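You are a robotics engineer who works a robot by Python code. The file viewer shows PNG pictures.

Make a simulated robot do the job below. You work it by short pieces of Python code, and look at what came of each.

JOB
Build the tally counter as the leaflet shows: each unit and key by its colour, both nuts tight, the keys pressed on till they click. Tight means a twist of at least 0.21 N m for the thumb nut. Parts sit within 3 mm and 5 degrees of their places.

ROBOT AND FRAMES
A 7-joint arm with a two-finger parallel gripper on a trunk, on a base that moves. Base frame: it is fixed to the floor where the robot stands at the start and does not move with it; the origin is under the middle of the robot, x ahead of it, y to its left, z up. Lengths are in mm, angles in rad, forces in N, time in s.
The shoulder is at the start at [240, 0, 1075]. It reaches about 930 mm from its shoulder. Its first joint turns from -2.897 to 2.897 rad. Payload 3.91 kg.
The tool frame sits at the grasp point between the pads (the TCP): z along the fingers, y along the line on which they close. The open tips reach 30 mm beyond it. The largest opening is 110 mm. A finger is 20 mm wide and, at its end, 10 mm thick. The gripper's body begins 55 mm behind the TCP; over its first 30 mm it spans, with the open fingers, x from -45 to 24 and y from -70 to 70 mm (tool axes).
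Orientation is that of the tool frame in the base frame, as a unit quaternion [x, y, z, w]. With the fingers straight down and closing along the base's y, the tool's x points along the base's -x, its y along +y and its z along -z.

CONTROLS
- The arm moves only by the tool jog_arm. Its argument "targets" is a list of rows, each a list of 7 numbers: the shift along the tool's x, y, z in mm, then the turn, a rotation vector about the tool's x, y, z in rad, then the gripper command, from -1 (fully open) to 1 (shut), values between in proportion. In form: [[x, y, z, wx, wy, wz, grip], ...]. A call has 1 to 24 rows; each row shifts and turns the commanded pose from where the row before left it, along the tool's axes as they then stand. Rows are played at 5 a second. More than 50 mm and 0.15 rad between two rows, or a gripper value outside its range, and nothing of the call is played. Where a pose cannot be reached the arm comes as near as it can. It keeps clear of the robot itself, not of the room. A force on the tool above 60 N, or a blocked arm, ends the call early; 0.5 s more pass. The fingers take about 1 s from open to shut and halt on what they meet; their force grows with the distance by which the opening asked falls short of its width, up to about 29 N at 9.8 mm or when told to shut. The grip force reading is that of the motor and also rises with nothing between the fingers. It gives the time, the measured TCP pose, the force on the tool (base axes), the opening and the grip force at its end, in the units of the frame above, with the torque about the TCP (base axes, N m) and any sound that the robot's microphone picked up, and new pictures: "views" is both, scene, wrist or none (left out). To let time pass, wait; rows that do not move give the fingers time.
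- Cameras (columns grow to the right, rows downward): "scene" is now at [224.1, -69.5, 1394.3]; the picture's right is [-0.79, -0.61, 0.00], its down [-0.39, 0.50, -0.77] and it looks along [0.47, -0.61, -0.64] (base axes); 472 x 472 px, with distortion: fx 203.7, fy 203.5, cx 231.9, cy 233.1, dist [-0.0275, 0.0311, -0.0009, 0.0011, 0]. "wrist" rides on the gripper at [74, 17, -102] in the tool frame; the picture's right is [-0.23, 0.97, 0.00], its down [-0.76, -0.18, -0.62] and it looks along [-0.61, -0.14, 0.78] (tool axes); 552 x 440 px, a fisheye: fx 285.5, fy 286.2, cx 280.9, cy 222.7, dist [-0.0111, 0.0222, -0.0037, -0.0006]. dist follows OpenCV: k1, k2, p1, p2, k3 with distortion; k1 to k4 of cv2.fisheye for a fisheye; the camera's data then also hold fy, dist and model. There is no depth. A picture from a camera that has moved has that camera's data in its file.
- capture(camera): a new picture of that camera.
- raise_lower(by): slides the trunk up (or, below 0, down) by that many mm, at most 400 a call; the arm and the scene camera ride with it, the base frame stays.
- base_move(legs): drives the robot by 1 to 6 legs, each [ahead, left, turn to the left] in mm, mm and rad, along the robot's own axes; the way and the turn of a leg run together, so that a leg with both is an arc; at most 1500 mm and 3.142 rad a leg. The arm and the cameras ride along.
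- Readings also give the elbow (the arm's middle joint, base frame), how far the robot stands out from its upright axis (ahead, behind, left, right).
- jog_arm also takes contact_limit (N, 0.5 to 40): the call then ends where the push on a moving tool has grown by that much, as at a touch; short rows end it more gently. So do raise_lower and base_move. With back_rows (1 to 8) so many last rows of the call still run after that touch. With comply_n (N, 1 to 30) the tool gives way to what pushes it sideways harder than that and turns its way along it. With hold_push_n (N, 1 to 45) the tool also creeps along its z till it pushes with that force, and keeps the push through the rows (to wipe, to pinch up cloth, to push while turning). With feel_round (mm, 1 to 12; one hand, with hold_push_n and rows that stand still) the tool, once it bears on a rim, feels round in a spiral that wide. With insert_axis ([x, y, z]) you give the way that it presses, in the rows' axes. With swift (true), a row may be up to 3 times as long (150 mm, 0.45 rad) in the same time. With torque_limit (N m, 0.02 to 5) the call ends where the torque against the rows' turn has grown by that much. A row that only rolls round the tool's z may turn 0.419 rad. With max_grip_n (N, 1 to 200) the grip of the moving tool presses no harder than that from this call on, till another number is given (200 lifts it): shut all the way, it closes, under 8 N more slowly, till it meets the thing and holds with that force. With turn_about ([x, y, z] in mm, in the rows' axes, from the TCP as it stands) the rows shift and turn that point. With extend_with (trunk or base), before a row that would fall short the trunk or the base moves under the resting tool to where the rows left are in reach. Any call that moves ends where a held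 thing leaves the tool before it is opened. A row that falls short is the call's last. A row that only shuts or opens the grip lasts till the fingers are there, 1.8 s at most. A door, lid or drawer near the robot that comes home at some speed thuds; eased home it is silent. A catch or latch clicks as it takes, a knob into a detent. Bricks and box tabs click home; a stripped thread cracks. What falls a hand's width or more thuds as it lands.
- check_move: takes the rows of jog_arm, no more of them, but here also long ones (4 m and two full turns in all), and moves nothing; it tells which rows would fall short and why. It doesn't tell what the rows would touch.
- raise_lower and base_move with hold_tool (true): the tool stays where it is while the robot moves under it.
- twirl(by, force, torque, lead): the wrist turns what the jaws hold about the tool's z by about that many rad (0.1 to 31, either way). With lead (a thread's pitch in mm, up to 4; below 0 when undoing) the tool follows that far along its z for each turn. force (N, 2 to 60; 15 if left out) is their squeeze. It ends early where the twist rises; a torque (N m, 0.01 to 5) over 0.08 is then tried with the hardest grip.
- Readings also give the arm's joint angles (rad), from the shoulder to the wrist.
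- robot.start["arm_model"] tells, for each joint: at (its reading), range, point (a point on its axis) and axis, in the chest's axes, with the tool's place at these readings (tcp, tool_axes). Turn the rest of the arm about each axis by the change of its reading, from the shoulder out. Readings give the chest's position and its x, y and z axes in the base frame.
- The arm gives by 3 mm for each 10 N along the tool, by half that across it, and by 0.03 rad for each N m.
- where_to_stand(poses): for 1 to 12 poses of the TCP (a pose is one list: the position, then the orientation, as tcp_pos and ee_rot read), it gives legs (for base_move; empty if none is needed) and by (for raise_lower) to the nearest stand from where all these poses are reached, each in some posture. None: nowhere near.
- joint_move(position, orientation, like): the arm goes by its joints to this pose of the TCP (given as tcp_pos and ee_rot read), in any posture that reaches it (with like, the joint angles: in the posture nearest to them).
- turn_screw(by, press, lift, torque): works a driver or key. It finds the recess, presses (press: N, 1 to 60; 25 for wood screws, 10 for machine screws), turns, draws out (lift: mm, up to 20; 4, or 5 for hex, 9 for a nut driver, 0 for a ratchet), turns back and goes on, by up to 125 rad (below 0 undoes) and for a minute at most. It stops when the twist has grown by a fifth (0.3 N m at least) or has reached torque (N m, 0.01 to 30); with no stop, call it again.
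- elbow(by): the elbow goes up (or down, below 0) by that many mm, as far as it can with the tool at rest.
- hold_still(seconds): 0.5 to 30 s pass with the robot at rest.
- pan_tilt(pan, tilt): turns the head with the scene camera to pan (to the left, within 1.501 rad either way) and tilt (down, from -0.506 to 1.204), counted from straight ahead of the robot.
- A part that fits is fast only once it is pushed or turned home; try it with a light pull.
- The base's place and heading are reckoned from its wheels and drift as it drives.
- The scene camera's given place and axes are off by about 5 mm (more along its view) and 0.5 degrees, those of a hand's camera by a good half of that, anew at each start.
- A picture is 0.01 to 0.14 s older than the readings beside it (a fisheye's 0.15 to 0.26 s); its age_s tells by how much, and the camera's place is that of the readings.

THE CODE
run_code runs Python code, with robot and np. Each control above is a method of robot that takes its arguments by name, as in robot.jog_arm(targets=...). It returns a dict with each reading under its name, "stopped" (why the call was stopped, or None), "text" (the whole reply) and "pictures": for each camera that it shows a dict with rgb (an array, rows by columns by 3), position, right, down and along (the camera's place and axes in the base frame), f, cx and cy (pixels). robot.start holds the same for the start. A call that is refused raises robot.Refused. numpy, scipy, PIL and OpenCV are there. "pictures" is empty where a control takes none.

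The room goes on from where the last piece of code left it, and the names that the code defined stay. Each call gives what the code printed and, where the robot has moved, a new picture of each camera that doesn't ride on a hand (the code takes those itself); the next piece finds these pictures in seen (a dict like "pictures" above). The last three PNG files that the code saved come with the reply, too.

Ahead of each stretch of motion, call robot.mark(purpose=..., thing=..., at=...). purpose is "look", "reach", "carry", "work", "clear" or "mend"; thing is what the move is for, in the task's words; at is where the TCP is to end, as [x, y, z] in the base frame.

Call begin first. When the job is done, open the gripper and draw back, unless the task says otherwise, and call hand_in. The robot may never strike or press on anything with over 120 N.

Request:
begin()

```text
The code runs in /workdir/runs/start0.
time_s: 0.0
tcp_pos: [666.3, -21.3, 1051.5]
ee_rot: [0.0, 1.0, 0.0, 0.0]
wrist_force: [1.1, -0.1, 0.2]
wrist_torque: [0.0, 0.0, -0.02]
gripper_width: 110.1
grasp_force: 0.1
joint angles: [-0.965, 1.812, 1.243, 1.944, 1.22, 1.777, 2.087]
elbow: [465.3, 265.8, 1170.5]
trunk travel left (down, up): [-590.0, 93.0]
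robot x, y, heading: [-0.9, -3.2, -0.001]
stands out: [716.0, 340.0, 340.0, 340.0]
chest position: [139.7, -0.2, 1074.1]
chest axes: [[1.0, 0.0, 0.0], [0.0, 1.0, 0.0], [0.0, 0.0, 1.0]]
head pan, tilt: [-0.909, 0.689]
at 0 s; pictures: scene
```

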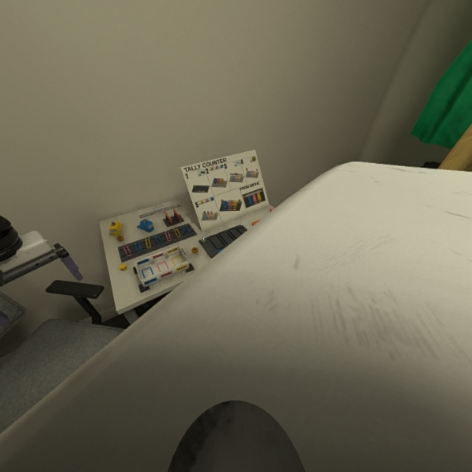

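```python
import numpy as np, cv2
from PIL import Image
print(robot.start.keys())
for k,v in robot.start.items():
    if k!='pictures': print(k, v)
p=robot.start['pictures']
for c in p:
    print(c,{k:v for k,v in p[c].items() if k!='rgb'})
r=robot.capture(camera='wrist')
print(r['text'])
w=r['pictures']['wrist']
print({k:v for k,v in w.items() if k!='rgb'})
Image.fromarray(w['rgb']).save('w0.png')
s=p['scene']['rgb']
Image.fromarray(s[130:330,80:300]).resize((1100,1000),Image.LANCZOS).save('s0.png')
print([m for m in dir(robot) if not m.startswith('_')])
```

```text
dict_keys(['stopped', 'text', 'time_s', 'tcp_pos', 'ee_rot', 'wrist_force', 'wrist_torque', 'gripper_width', 'grasp_force', 'joint angles', 'elbow', 'trunk travel left (down, up)', 'robot x, y, heading', 'stands out', 'chest position', 'chest axes', 'head pan, tilt', 'pictures', 'arm_model'])
stopped None
text time_s: 0.0
tcp_pos: [666.3, -21.3, 1051.5]
ee_rot: [0.0, 1.0, 0.0, 0.0]
wrist_force: [1.1, -0.1, 0.2]
wrist_torque: [0.0, 0.0, -0.02]
gripper_width: 110.1
grasp_force: 0.1
joint angles: [-0.965, 1.812, 1.243, 1.944, 1.22, 1.777, 2.087]
elbow: [465.3, 265.8, 1170.5]
trunk travel left (down, up): [-590.0, 93.0]
robot x, y, heading: [-0.9, -3.2, -0.001]
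stands out: [716.0, 340.0, 340.0, 340.0]
chest position: [139.7, -0.2, 1074.1]
chest axes: [[1.0, 0.0, 0.0], [0.0, 1.0, 0.0], [0.0, 0.0, 1.0]]
head pan, tilt: [-0.909, 0.689]
time_s 0.0
tcp_pos [666.3, -21.3, 1051.5]
ee_rot [0.0, 1.0, 0.0, 0.0]
wrist_force [1.1, -0.1, 0.2]
wrist_torque [0.0, 0.0, -0.02]
gripper_width 110.1
grasp_force 0.1
joint angles [-0.965, 1.812, 1.243, 1.944, 1.22, 1.777, 2.087]
elbow [465.3, 265.8, 1170.5]
trunk travel left (down, up) [-590.0, 93.0]
robot x, y, heading [-0.9, -3.2, -0.001]
stands out [716.0, 340.0, 340.0, 340.0]
chest position [139.7, -0.2, 1074.1]
chest axes [[1.0, 0.0, 0.0], [0.0, 1.0, 0.0], [0.0, 0.0, 1.0]]
head pan, tilt [-0.909, 0.689]
arm_model {'at': [-0.96587, 1.81095, 1.24302, 1.94482, 1.22086, 1.77605, 2.08654], 'range': [[-2.86234, 2.86234], [-1.15192, 2.16421], [-2.56563, 2.56563], [0.03491, 2.56563], [-2.86234, 2.86234], [-2.00713, 2.00713], [-3.00197, 3.00197]], 'point': [[100.0, 0.0, 100.0], [100.0, 0.0, 0.0], [159.7, 86.3, 25.7], [324.8, 266.4, 96.7], [408.0, 186.8, 132.0], [526.2, -21.7, 182.0], [526.2, -21.8, 112.0]], 'axis': [[0.0, 0.0, -1.0], [0.8225, -0.5688, 0.0], [0.5524, 0.7989, 0.2378], [0.3928, 0.0021, -0.9196], [0.4826, -0.8517, 0.2042], [0.8701, 0.4929, -0.0001], [0.0001, -0.0003, -1.0]], 'slides': [False, False, False, False, False, False, False], 'tcp': [526.2, -21.8, -23.0], 'tool_axes': [[-1.0, 0.0003, -0.0001], [0.0003, 1.0, -0.0003], [0.0001, -0.0003, -1.0]]}
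scene {'position': array([ 224.1,  -69.5, 1394.3]), 'right': array([-0.7887, -0.6148,  0.    ]), 'down': array([-0.3913,  0.5019, -0.7714]), 'along': array([ 0.4743, -0.6083, -0.6364]), 'f': 203.7, 'cx': 231.9, 'cy': 233.1, 'fy': 203.5, 'dist': array([-0.0275,  0.0311, -0.0009,  0.0011,  0.    ]), 'model': 'radial', 'age_s': 0.042}
wrist {'position': array([ 593.2,   -4.4, 1153.3]), 'right': array([ 2.267e-01,  9.740e-01, -1.000e-04]), 'down': array([ 0.7614, -0.1771,  0.6235]), 'along': array([ 0.6073, -0.1414, -0.7818]), 'f': 285.5, 'cx': 280.9, 'cy': 222.7, 'fy': 286.2, 'dist': array([-0.0111,  0.0222, -0.0037, -0.0006]), 'model': 'fisheye', 'age_s': 0.171}
taken
{'position': array([ 593.2,   -4.4, 1153.3]), 'right': array([ 2.267e-01,  9.740e-01, -1.000e-04]), 'down': array([ 0.7614, -0.1771,  0.6235]), 'along': array([ 0.6073, -0.1414, -0.7818]), 'f': 285.5, 'cx': 280.9, 'cy': 222.7, 'fy': 286.2, 'dist': array([-0.0111,  0.0222, -0.0037, -0.0006]), 'model': 'fisheye', 'age_s': 0.171}
['Refused', 'start']
at 0 s; pictures: w0.png, s0.png
```

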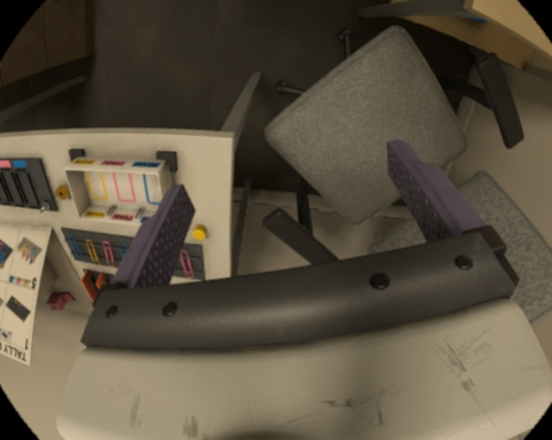

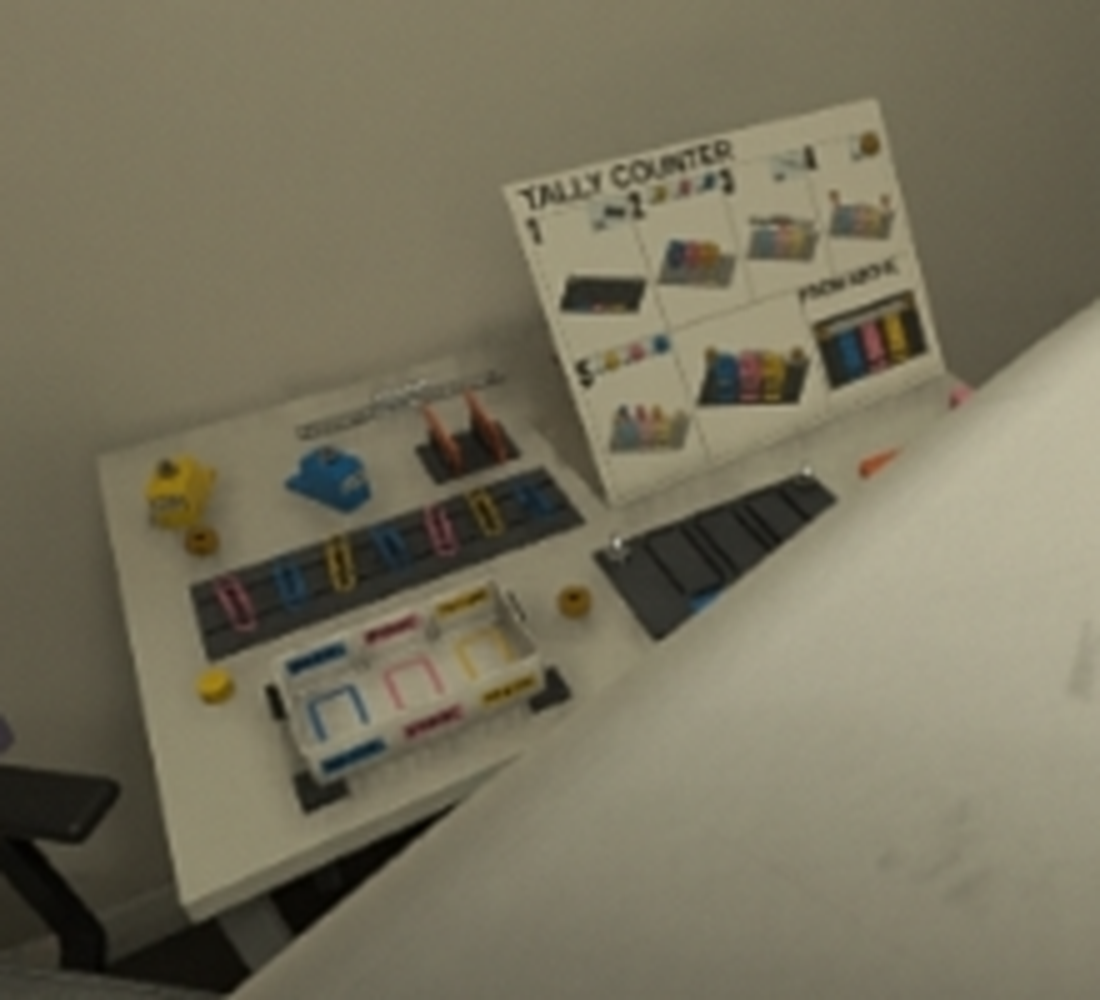

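```python
from scipy.spatial.transform import Rotation as Rot
def K(c): return np.array([[c['f'],0,c['cx']],[0,c['fy'],c['cy']],[0,0,1.]])
def Rc(c): return np.array([c['right'],c['down'],c['along']],float).T
def ray(c,uv):
    uv=np.array(uv,float).reshape(-1,1,2)
    if c['model']=='fisheye':
        n=cv2.fisheye.undistortPoints(uv,K(c),np.array(c['dist'],float))
    else:
        n=cv2.undistortPointsIter(uv,K(c),np.array(c['dist'],float),None,None,(3,100,1e-9))
    n=n.reshape(-1,2); d=np.c_[n,np.ones(len(n))]@Rc(c).T
    d/=np.linalg.norm(d,axis=1)[:,None]
    return d[0] if len(d)==1 else d
def proj(c,P):
    P=np.array(P,float).reshape(-1,3)
    q=(P-c['position'])@np.linalg.inv(Rc(c)).T
    if c['model']=='fisheye':
        r=np.hypot(q[:,0],q[:,1]); th=np.arctan2(r,q[:,2]); k=c['dist']
        td=th*(1+k[0]*th**2+k[1]*th**4+k[2]*th**6+k[3]*th**8)
        s=td/np.maximum(r,1e-9)
        uv=np.c_[c['f']*q[:,0]*s+c['cx'],c['fy']*q[:,1]*s+c['cy']]
    else:
        uv=cv2.projectPoints(q,np.zeros(3),np.zeros(3),K(c),np.array(c['dist'],float))[0].reshape(-1,2)
    return uv[0] if len(uv)==1 else uv
def onz(c,uv,z):
    d=np.atleast_2d(ray(c,uv)); t=(z-c['position'][2])/d[:,2]
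    P=c['position']+d*t[:,None]
    return P[0] if len(P)==1 else P
def tri(obs):
    A=np.zeros((3,3));b=np.zeros(3)
    for c,uv in obs:
        d=ray(c,uv);M=np.eye(3)-np.outer(d,d);A+=M;b+=M@c['position']
    P=np.linalg.solve(A,b)
    return P,[np.round(proj(c,P)-uv,1) for c,uv in obs]
def crop(c,x0,y0,x1,y1,s,name,grid=True,gain=1.0,step=None):
    im=c['rgb'] if isinstance(c,dict) else c
    a=cv2.resize(im[y0:y1,x0:x1],None,fx=s,fy=s,interpolation=cv2.INTER_CUBIC)
    a=np.clip(a.astype(float)*gain,0,255).astype(np.uint8).copy()
    if grid:
        st=step or (10 if s>=5 else 20 if s>=3 else 50)
        for x in range((x0//st+1)*st,x1,st):
            X=int((x-x0+0.5)*s); cv2.line(a,(X,0),(X,8),(0,255,0),1); cv2.putText(a,str(x),(X-12,20),0,0.38,(0,255,0),1)
        for y in range((y0//st+1)*st,y1,st):
            Y=int((y-y0+0.5)*s); cv2.line(a,(0,Y),(8,Y),(0,255,0),1); cv2.putText(a,str(y),(10,Y+4),0,0.38,(0,255,0),1)
    Image.fromarray(a).save(name)
np.set_printoptions(precision=2,suppress=True,linewidth=150)
S0=robot.start['pictures']['scene']; W0=w
print('yellow key',tri([(S0,(123,267)),(W0,(200,232))]))
print('nut',tri([(S0,(194.5,250)),(W0,(63,192))]))
print('corner',tri([(S0,(117,311)),(W0,(234,133))]))
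crop(W0,0,100,276,380,4,'w0.png',gain=1.3)
```

```text
yellow key (array([ 868.79, -215.37,  793.28]), [array([-0.,  2.]), array([-1.8,  3.9])])
nut (array([ 717.43, -450.25,  795.19]), [array([0.2, 1.8]), array([-1.6,  3.8])])
corner (array([ 711.88, -102.98,  797.77]), [array([-1.5,  2.7]), array([-5.,  4.])])
at 0 s; pictures: w0.png
```

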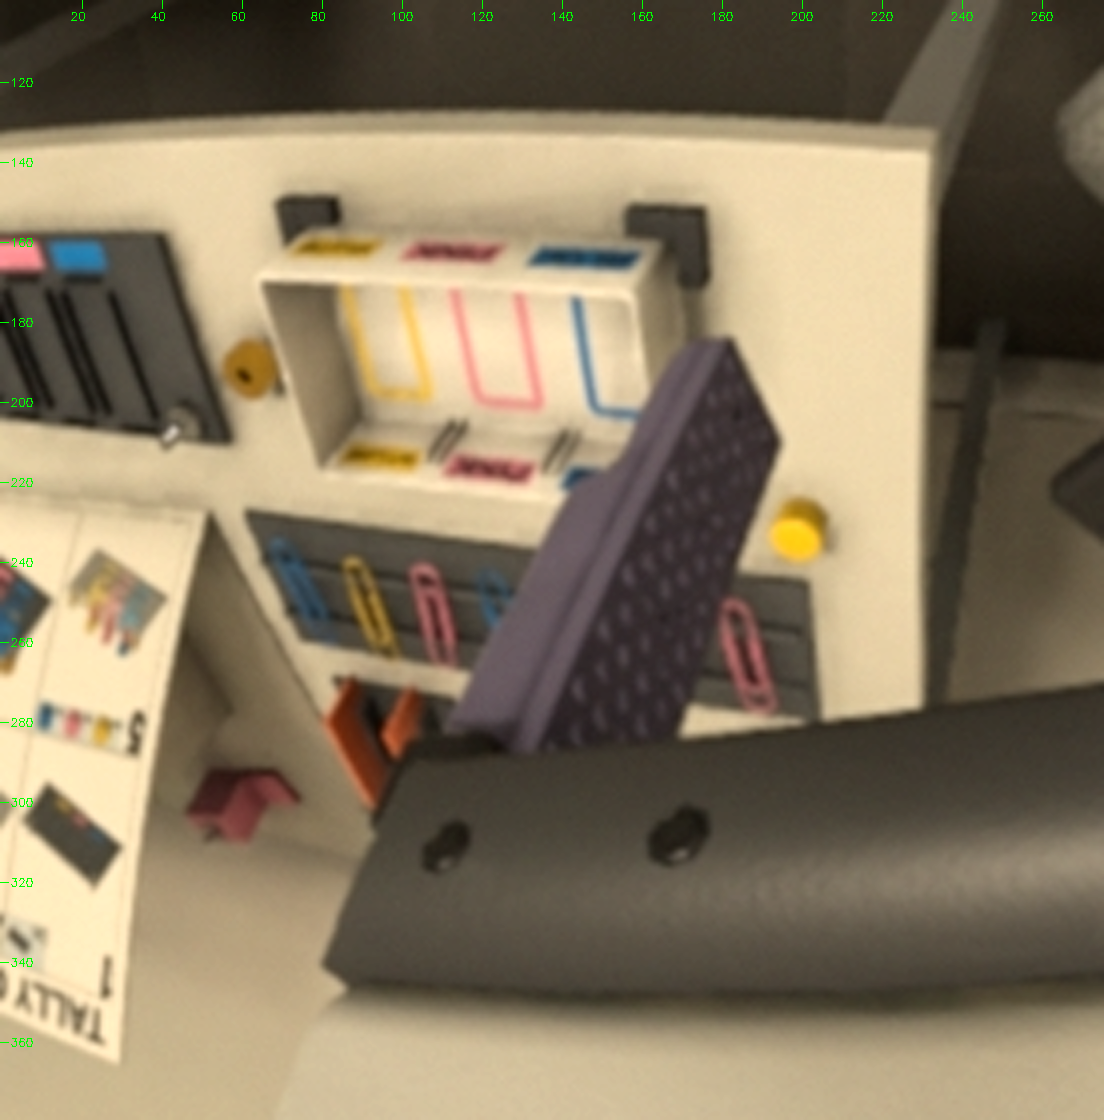

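```python
def ortho(c,z,xr,yr,s,name=None,gain=1.0,step=50):
    # picture: up = +x, left = +y
    xs=np.arange(xr[1],xr[0],-1/s); ys=np.arange(yr[1],yr[0],-1/s)
    X,Y=np.meshgrid(xs,ys,indexing='ij')
    P=np.c_[X.ravel(),Y.ravel(),np.full(X.size,z)]
    uv=proj(c,P).astype(np.float32)
    q=(P-c['position']); ok=(q@c['along'])/np.linalg.norm(q,axis=1)>(0.2 if c['model']=='fisheye' else 0.5)
    uv[~ok]=-10
    a=cv2.remap(c['rgb'],uv[:,0].reshape(X.shape),uv[:,1].reshape(X.shape),cv2.INTER_CUBIC)
    a=np.clip(a.astype(float)*gain,0,255).astype(np.uint8).copy()
    if step:
      for x in range(int(np.ceil(xr[0]/step))*step,int(xr[1]),step):
        r_=int(round((xr[1]-x)*s)); cv2.line(a,(0,r_),(8,r_),(0,255,0),1); cv2.putText(a,str(x),(10,r_+4),0,0.38,(0,255,0),1)
        for y in range(int(np.ceil(yr[0]/step))*step,int(yr[1]),step):
            cv2.circle(a,(int(round((yr[1]-y)*s)),r_),1,(0,255,0),-1)
      for y in range(int(np.ceil(yr[0]/step))*step,int(yr[1]),step):
        c_=int(round((yr[1]-y)*s)); cv2.line(a,(c_,0),(c_,8),(0,255,0),1); cv2.putText(a,str(y),(c_-14,20),0,0.38,(0,255,0),1)
    if name: Image.fromarray(a).save(name)
    return a
ortho(S0,785,(200,1300),(-1100,100),0.9,'o1.png',1.4,100)
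ortho(W0,785,(200,1300),(-1100,100),0.9,'o2.png',1.2,100)
ortho(W0,0,(-500,1800),(-1300,1100),0.45,'o3.png',2,200);
```

```text
at 0 s; pictures: o1.png, o2.png, o3.png
```

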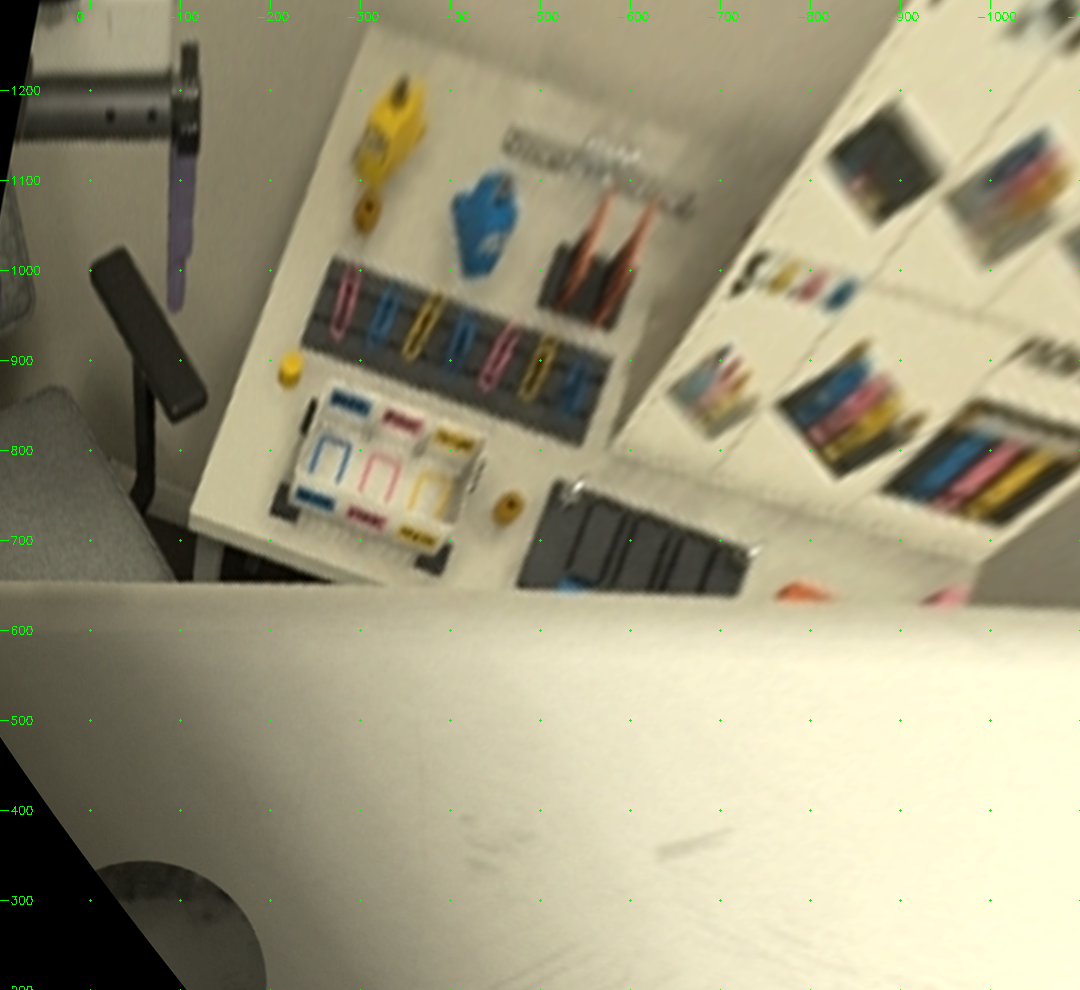

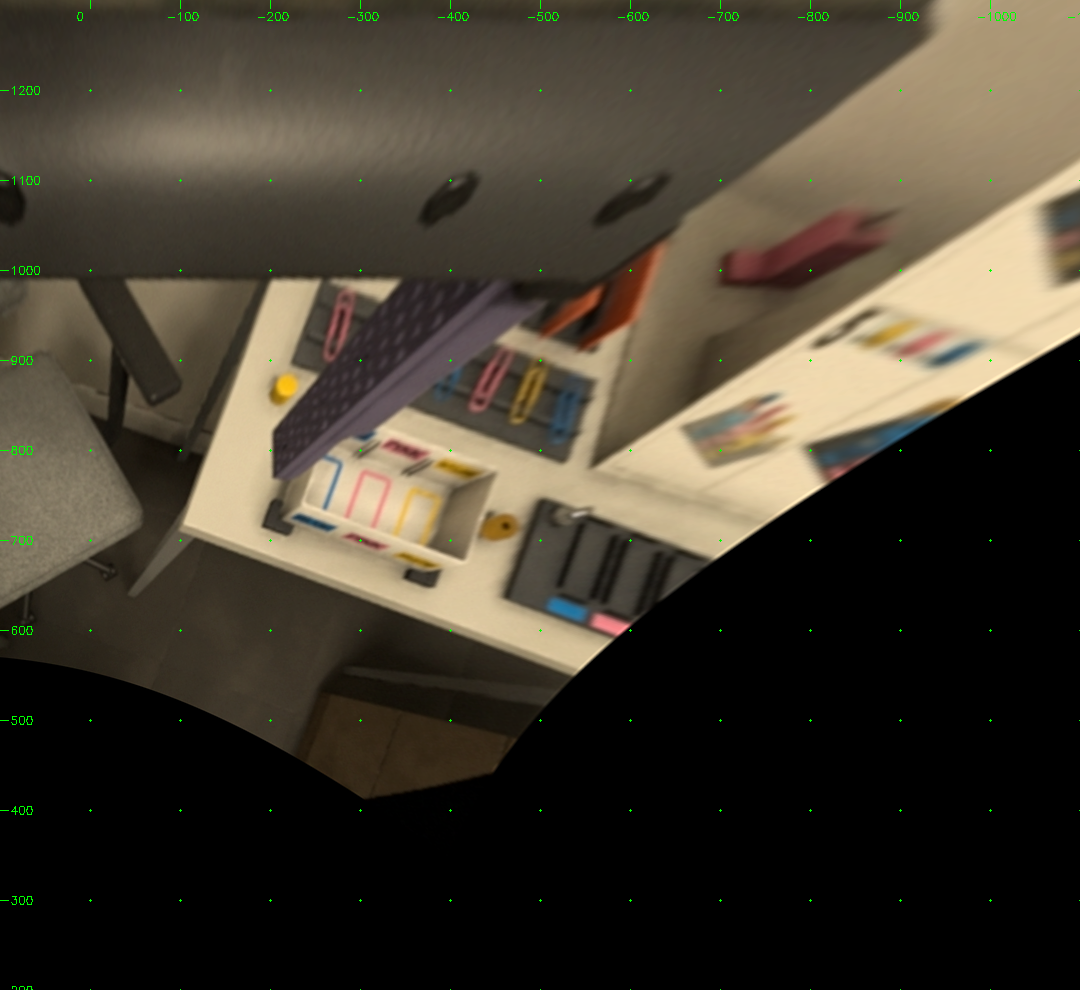

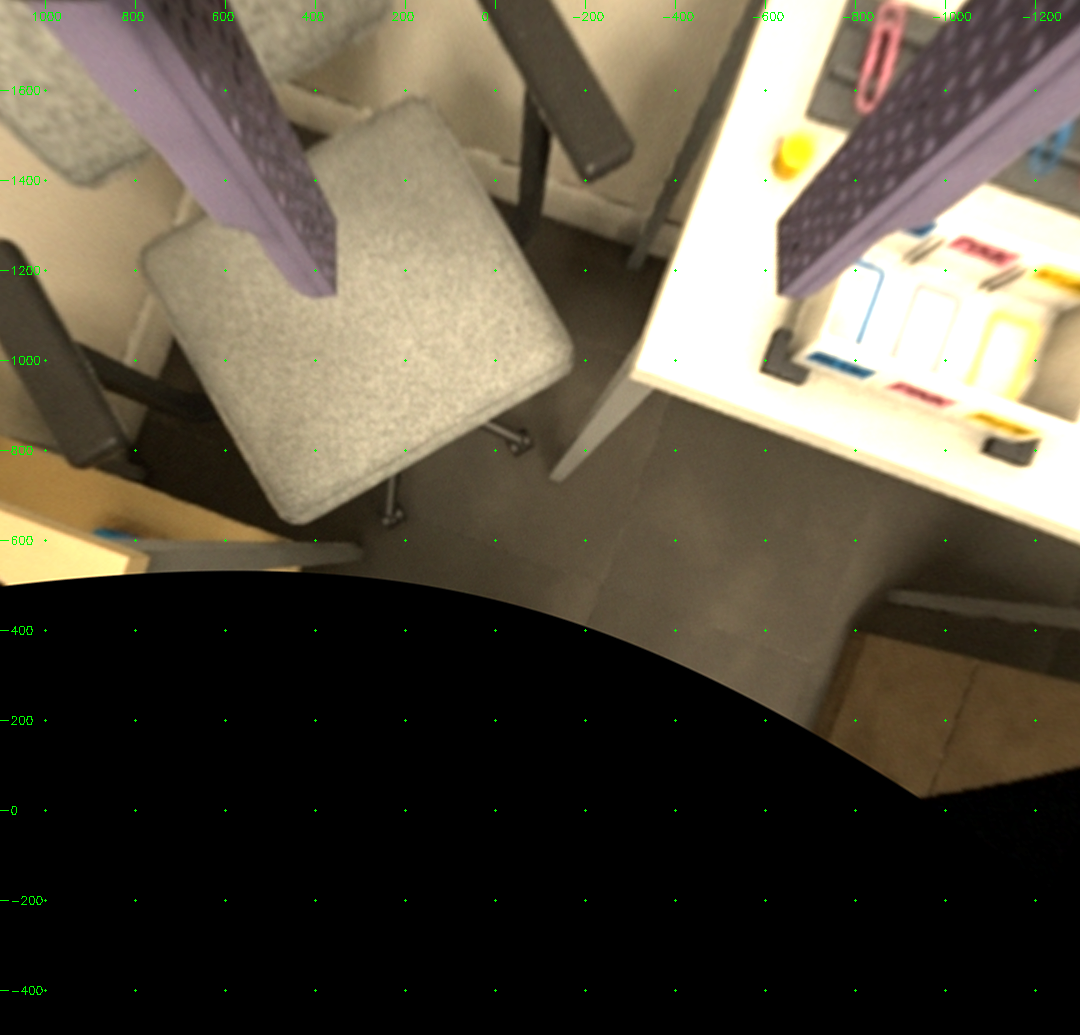

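```python
g=(255*(W0['rgb']/255.)**0.55).astype(np.uint8)
crop(g,0,0,552,440,2,'a.png')
g=(255*(S0['rgb']/255.)**0.7).astype(np.uint8)
crop(g,0,0,472,472,2,'b.png')
crop(S0,170,140,280,240,10,'c.png',gain=1.4)
print(onz(W0,[(234,133),(120,133),(3,136)],785))
print(onz(W0,[(232,137),(231,200),(229,270)],785))
```

```text
[[ 712.34  -98.01  785.  ]
 [ 658.6  -266.12  785.  ]
 [ 558.75 -532.17  785.  ]]
[[ 717.31 -102.49  785.  ]
 [ 817.23 -137.04  785.  ]
 [ 970.85 -196.08  785.  ]]
at 0 s; pictures: a.png, b.png, c.png
```

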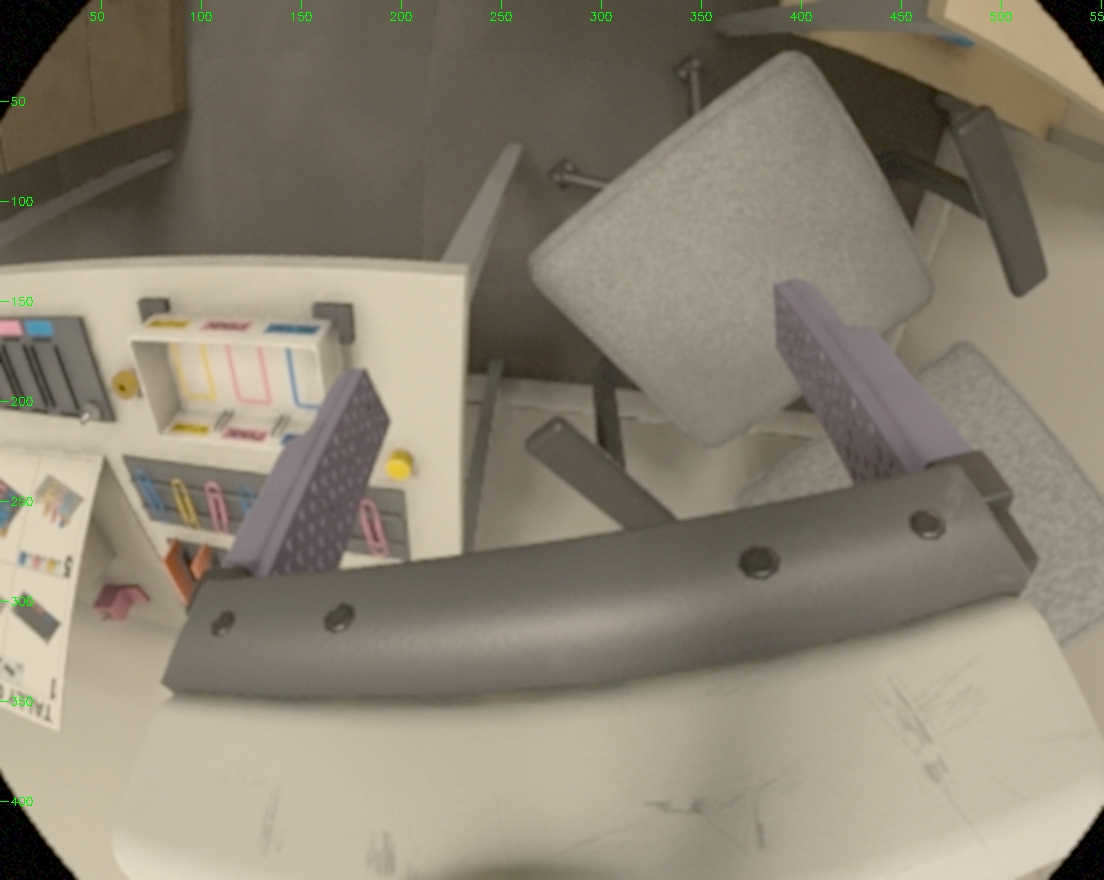

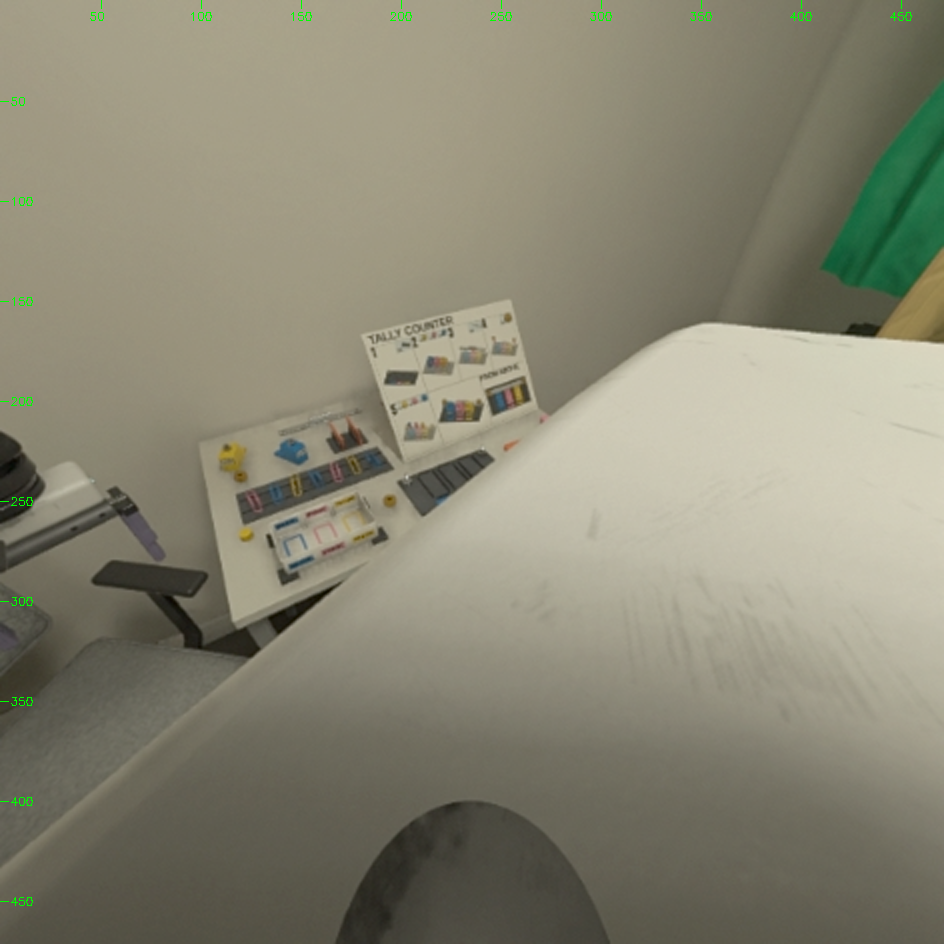

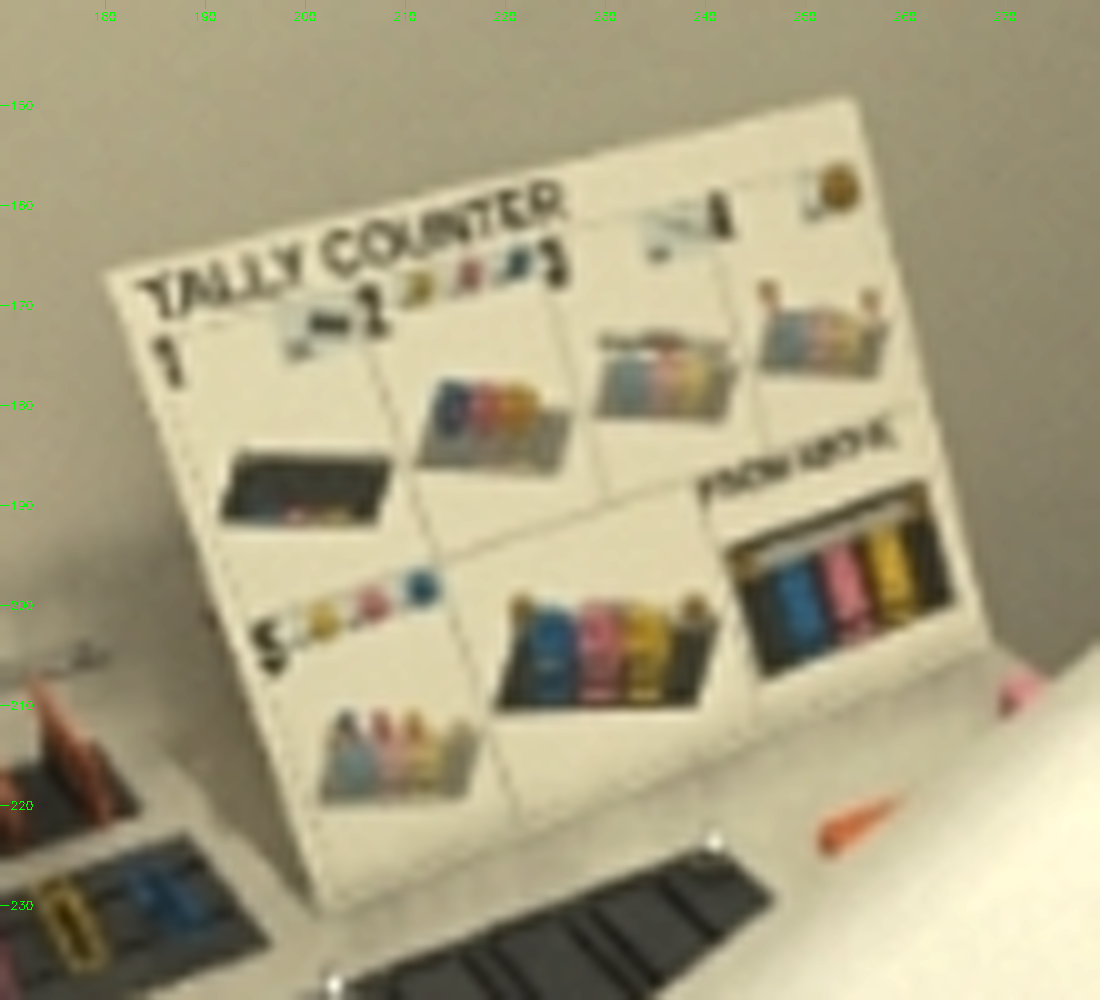

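```python
TH=-0.34
def uvw(P):
    P=np.array(P,float); c,s=np.cos(TH),np.sin(TH)
    return np.stack([P[...,0]*c+P[...,1]*s,-P[...,0]*s+P[...,1]*c,P[...,2]],-1)
def xyz(P):
    P=np.array(P,float); c,s=np.cos(TH),np.sin(TH)
    return np.stack([P[...,0]*c-P[...,1]*s,P[...,0]*s+P[...,1]*c,P[...,2]],-1)
for n,a,b in [('leaf TL',(180,167),(29,365)),('leaf BL',(201.5,230.5),(51,227.5)),('stud',(203,238),(41,209))]:
    P,e=tri([(S0,a),(W0,b)]);print(n,P,uvw(P),e)
print('leaf BR',uvw(onz(S0,(269,204),790)))
print('pink',uvw(onz(W0,[(73,299),(57,302)],800)))
print('back',uvw(onz(S0,[(99.5,221),(170,201)],790)), uvw(onz(W0,[(90,315)],790)))
print('wall',uvw(onz(W0,[(240,187),(340,197)],0)))
print('cab',uvw(onz(W0,[(93,5),(93,55)],0)))
print('legs',uvw(onz(W0,[(257,73),(86,78),(360,14),(344,33),(280,86)],0)))
print('chair seat',uvw(onz(W0,[(265,131),(395,26)],480)))
print('other table',uvw(onz(W0,[(465,10)],750)))
for n,a,z in [('yellow',(116,229),810),('blue',(146,226),810),('nut1',(120,238),800),('barL',(140,217),795),('barR',(180,205.5),795),('pk',(271,208),800)]:
    print(n,uvw(onz(S0,a,z)))
```

```text
leaf TL [ 931.42 -614.15 1047.01] [1082.91 -268.37 1047.01] [array([1. , 1.6]), array([0.3, 3.6])]
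leaf BL [ 783.78 -560.63  793.99] [ 925.88 -267.16  793.99] [array([0.4, 2.1]), array([-1.3,  4.3])]
stud [ 723.75 -510.81  817.9 ] [ 852.67 -240.21  817.9 ] [array([0.3, 1.5]), array([-1.1,  3.3])]
leaf BR [ 956.56 -700.55  790.  ]
pink [[1168.49 -310.42  800.  ]
 [1209.2  -395.59  800.  ]]
back [[1293.47  128.42  790.  ]
 [1290.61 -240.43  790.  ]] [1256.48 -295.15  790.  ]
wall [[1281.31   78.51    0.  ]
 [1282.92  565.84    0.  ]]
cab [[ 423.28 -601.1     0.  ]
 [ 647.5  -612.58    0.  ]]
legs [[ 742.37  119.74    0.  ]
 [ 749.52 -664.49    0.  ]
 [ 444.16  480.56    0.  ]
 [ 534.12  431.87    0.  ]
 [ 787.47  215.32    0.  ]]
chair seat [[811.05 182.01 480.  ]
 [499.51 447.36 480.  ]]
other table [462.76 449.3  750.  ]
yellow [1146.65   66.53  810.  ]
blue [1094.41  -57.93  810.  ]
nut1 [1082.29   63.11  800.  ]
barL [1210.65  -53.43  795.  ]
barR [1204.52 -268.78  795.  ]
pk [ 907.31 -670.92  800.  ]
at 0 s; pictures: none, as the robot has not moved
```

```python
robot.mark(purpose='look',thing='tally counter parts on the table',at=[666,-21,1051])
r=robot.pan_tilt(pan=-0.35,tilt=0.9)
print(r['text'])
S1=r['pictures']['scene']; print(S1['position'])
crop(S1,180,60,472,330,4,'a.png',gain=1.4)
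```

```text
time_s: 1.4
tcp_pos: [666.3, -21.3, 1051.5]
ee_rot: [0.0, 1.0, 0.0, 0.0]
wrist_force: [0.8, 1.0, 0.6]
wrist_torque: [0.0, -0.02, -0.01]
gripper_width: 110.1
grasp_force: 0.0
joint angles: [-0.965, 1.812, 1.243, 1.944, 1.22, 1.777, 2.087]
elbow: [465.3, 265.8, 1170.5]
trunk travel left (down, up): [-590.0, 93.0]
robot x, y, heading: [-0.9, -3.2, -0.001]
stands out: [716.0, 340.0, 340.0, 340.0]
chest position: [139.7, -0.2, 1074.1]
chest axes: [[1.0, 0.0, 0.0], [0.0, 1.0, 0.0], [0.0, 0.0, 1.0]]
head pan, tilt: [-0.351, 0.901]
[ 242.9  -26.8 1376.8]
at 1 s; pictures: scene, a.png
```

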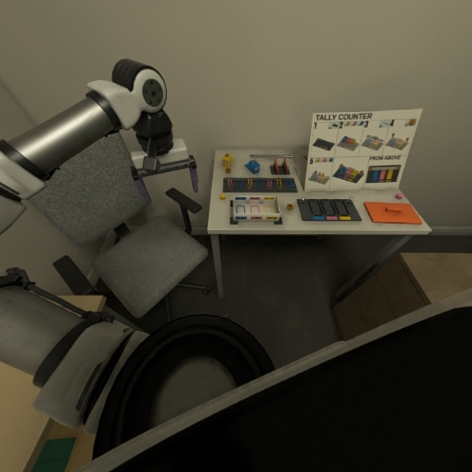

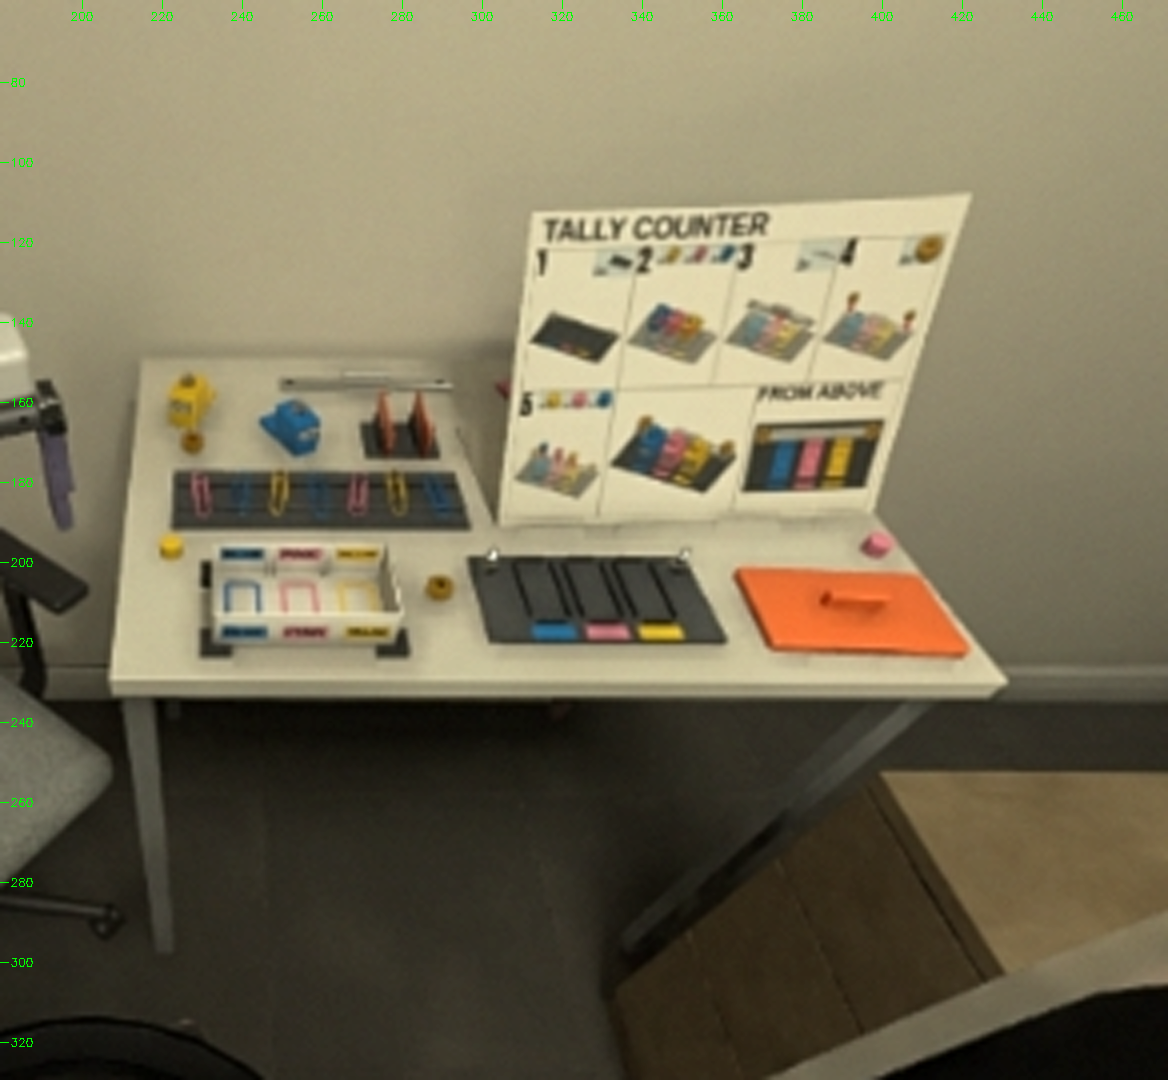

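```python
tgt=xyz([315,-120,0])[:2]-np.array([-0.9,-3.2]); th=-0.34
c,s=np.cos(-th/2),np.sin(-th/2)
al=np.array([[c,-s],[s,c]])@tgt/(np.sin(th/2)/(th/2))
print(al)
robot.mark(purpose='reach',thing='tally counter parts on the table',at=list(xyz([981,-141,1051])))
r=robot.base_move(legs=[[float(al[0]),float(al[1]),th]])
print(r['text']); last=r
S2=r['pictures']['scene']
W2=robot.capture(camera='wrist')['pictures']['wrist']
crop(S2,100,40,400,320,4,'a.png',gain=1.4)
crop(W2,0,0,552,440,2,'b.png',gain=1.2)
```

```text
[ 291.91 -169.07]
time_s: 4.0
tcp_pos: [891.7, -453.2, 1051.1]
ee_rot: [0.164, 0.986, 0.0, 0.0]
wrist_force: [0.1, -0.3, -0.1]
wrist_torque: [-0.03, -0.01, 0.0]
gripper_width: 110.1
grasp_force: 0.0
joint angles: [-0.965, 1.812, 1.243, 1.944, 1.22, 1.777, 2.087]
elbow: [796.2, -113.4, 1170.4]
trunk travel left (down, up): [-590.0, 93.0]
robot x, y, heading: [268.7, -217.7, -0.332]
stands out: [716.0, 340.0, 340.0, 340.0]
chest position: [399.3, -261.8, 1074.6]
chest axes: [[0.9463, -0.3232, 0.0], [0.3232, 0.9463, 0.0002], [0.0, -0.0002, 1.0]]
head pan, tilt: [-0.351, 0.901]
at 4 s; pictures: scene, a.png, b.png
```

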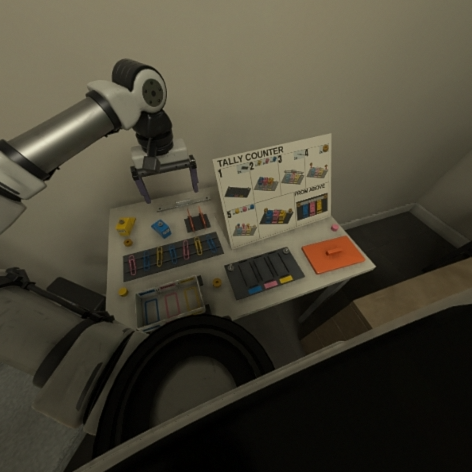

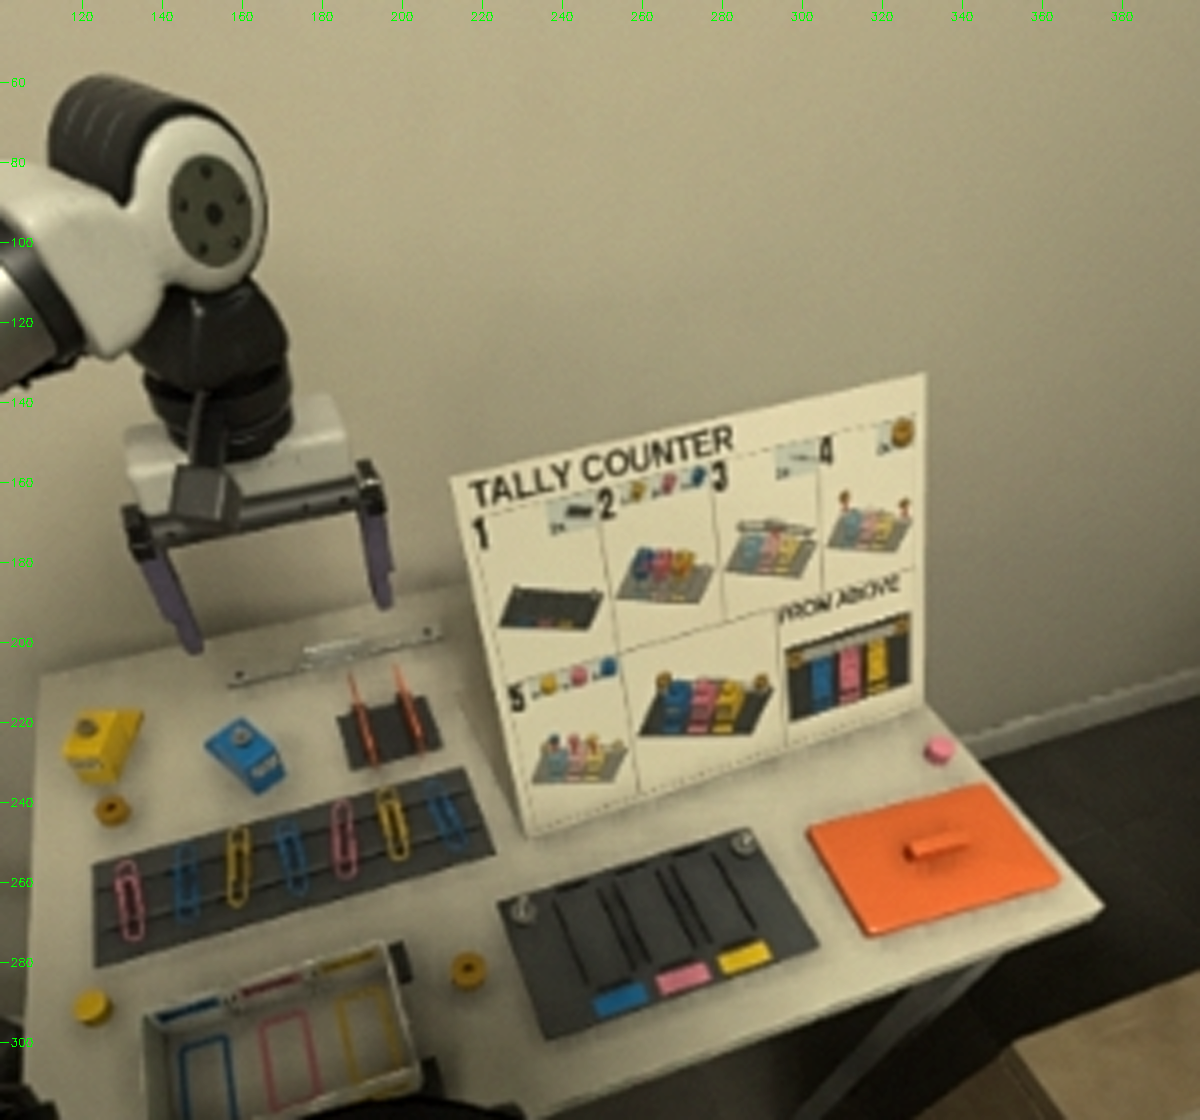

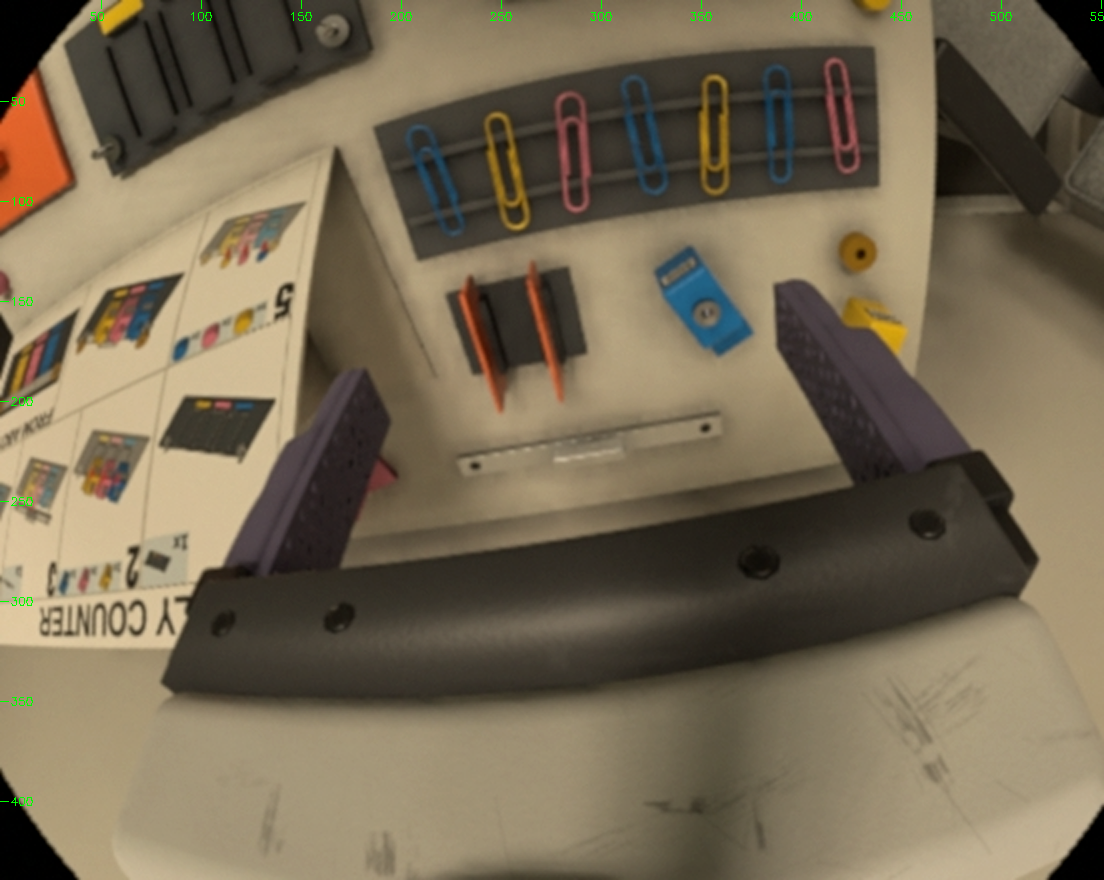

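```python
RT=Rot.from_rotvec([0,0,TH]).as_matrix()   # table axes in base frame
def T(c):
    d=dict(c)
    for k in('position','right','down','along'): d[k]=RT.T@np.array(c[k],float)
    return d
def snap(cam='wrist',n=4):
    cs=[robot.capture(camera=cam)['pictures'][cam] for i in range(n)]
    c=dict(cs[-1]); c['rgb']=np.mean([x['rgb'].astype(float) for x in cs],0).round().astype(np.uint8)
    return T(c)
s2=snap('scene',6); w2=snap('wrist',6)
s0,w0,s1=T(S0),T(W0),T(S1)
print(s2['position'],w2['position'])
for n,a,b in [('mat FR',(223.3,253),(187,63)),('mat BR',(215.3,231),(208.5,129)),('mat FL',(122.7,281.3),(436.5,23)),('mat BL',(123,255),(439,92)),('leaf BL',(231.5,248.5),(166.5,73)),('plate BL',(223.5,264.8),(186,24)),('plate BR',(287.3,246.3),(60,88)),('barL',(159.3,208),(352.5,213.5)),('barR',(206.3,197.3),(237,232.5)),('blue stem',(159.5,222.5),(353,157)),('nut',(127.5,241.3),(430,126.5))]:
    print(n,*tri([(s2,a),(w2,b)]))
ortho(w2,790,(700,1320),(-720,160),1.3,'a.png',1.3)
ortho(s2,790,(700,1320),(-720,160),1.3,'b.png',1.5);
```

```text
[ 567.83 -139.21 1376.8 ] [ 916.37 -113.39 1154.6 ]
mat FR [ 924.84 -233.55  803.79] [array([-0.4,  0.4]), array([-1.3,  0.9])]
mat BR [1014.48 -232.32  814.83] [array([-0.7,  0.6]), array([-2. ,  1.6])]
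mat FL [927.23  81.23 806.08] [array([1. , 0.1]), array([2.2, 0.5])]
mat BL [1016.88   74.46  816.46] [array([1. , 0.2]), array([2.1, 0.7])]
leaf BL [ 928.21 -262.58  809.44] [array([-0.8,  0.7]), array([-2.2,  1.7])]
plate BL [ 878.24 -218.64  810.56] [array([-0.7,  0.5]), array([-1.9,  1.1])]
plate BR [ 879.37 -448.82  793.48] [array([-1. ,  1.6]), array([-2.8,  3.3])]
barL [1154.88  -67.87  855.61] [array([ 0.3, -0. ]), array([ 0.6, -0. ])]
barR [1179.79 -244.56  827.31] [array([-0.7,  1.1]), array([-2.1,  2.7])]
blue stem [1059.54  -64.16  879.42] [array([ 0.5, -0. ]), array([ 1.4, -0. ])]
nut [1059.3    54.75  828.17] [array([0.9, 0.2]), array([1.9, 0.7])]
at 4 s; pictures: a.png, b.png
```

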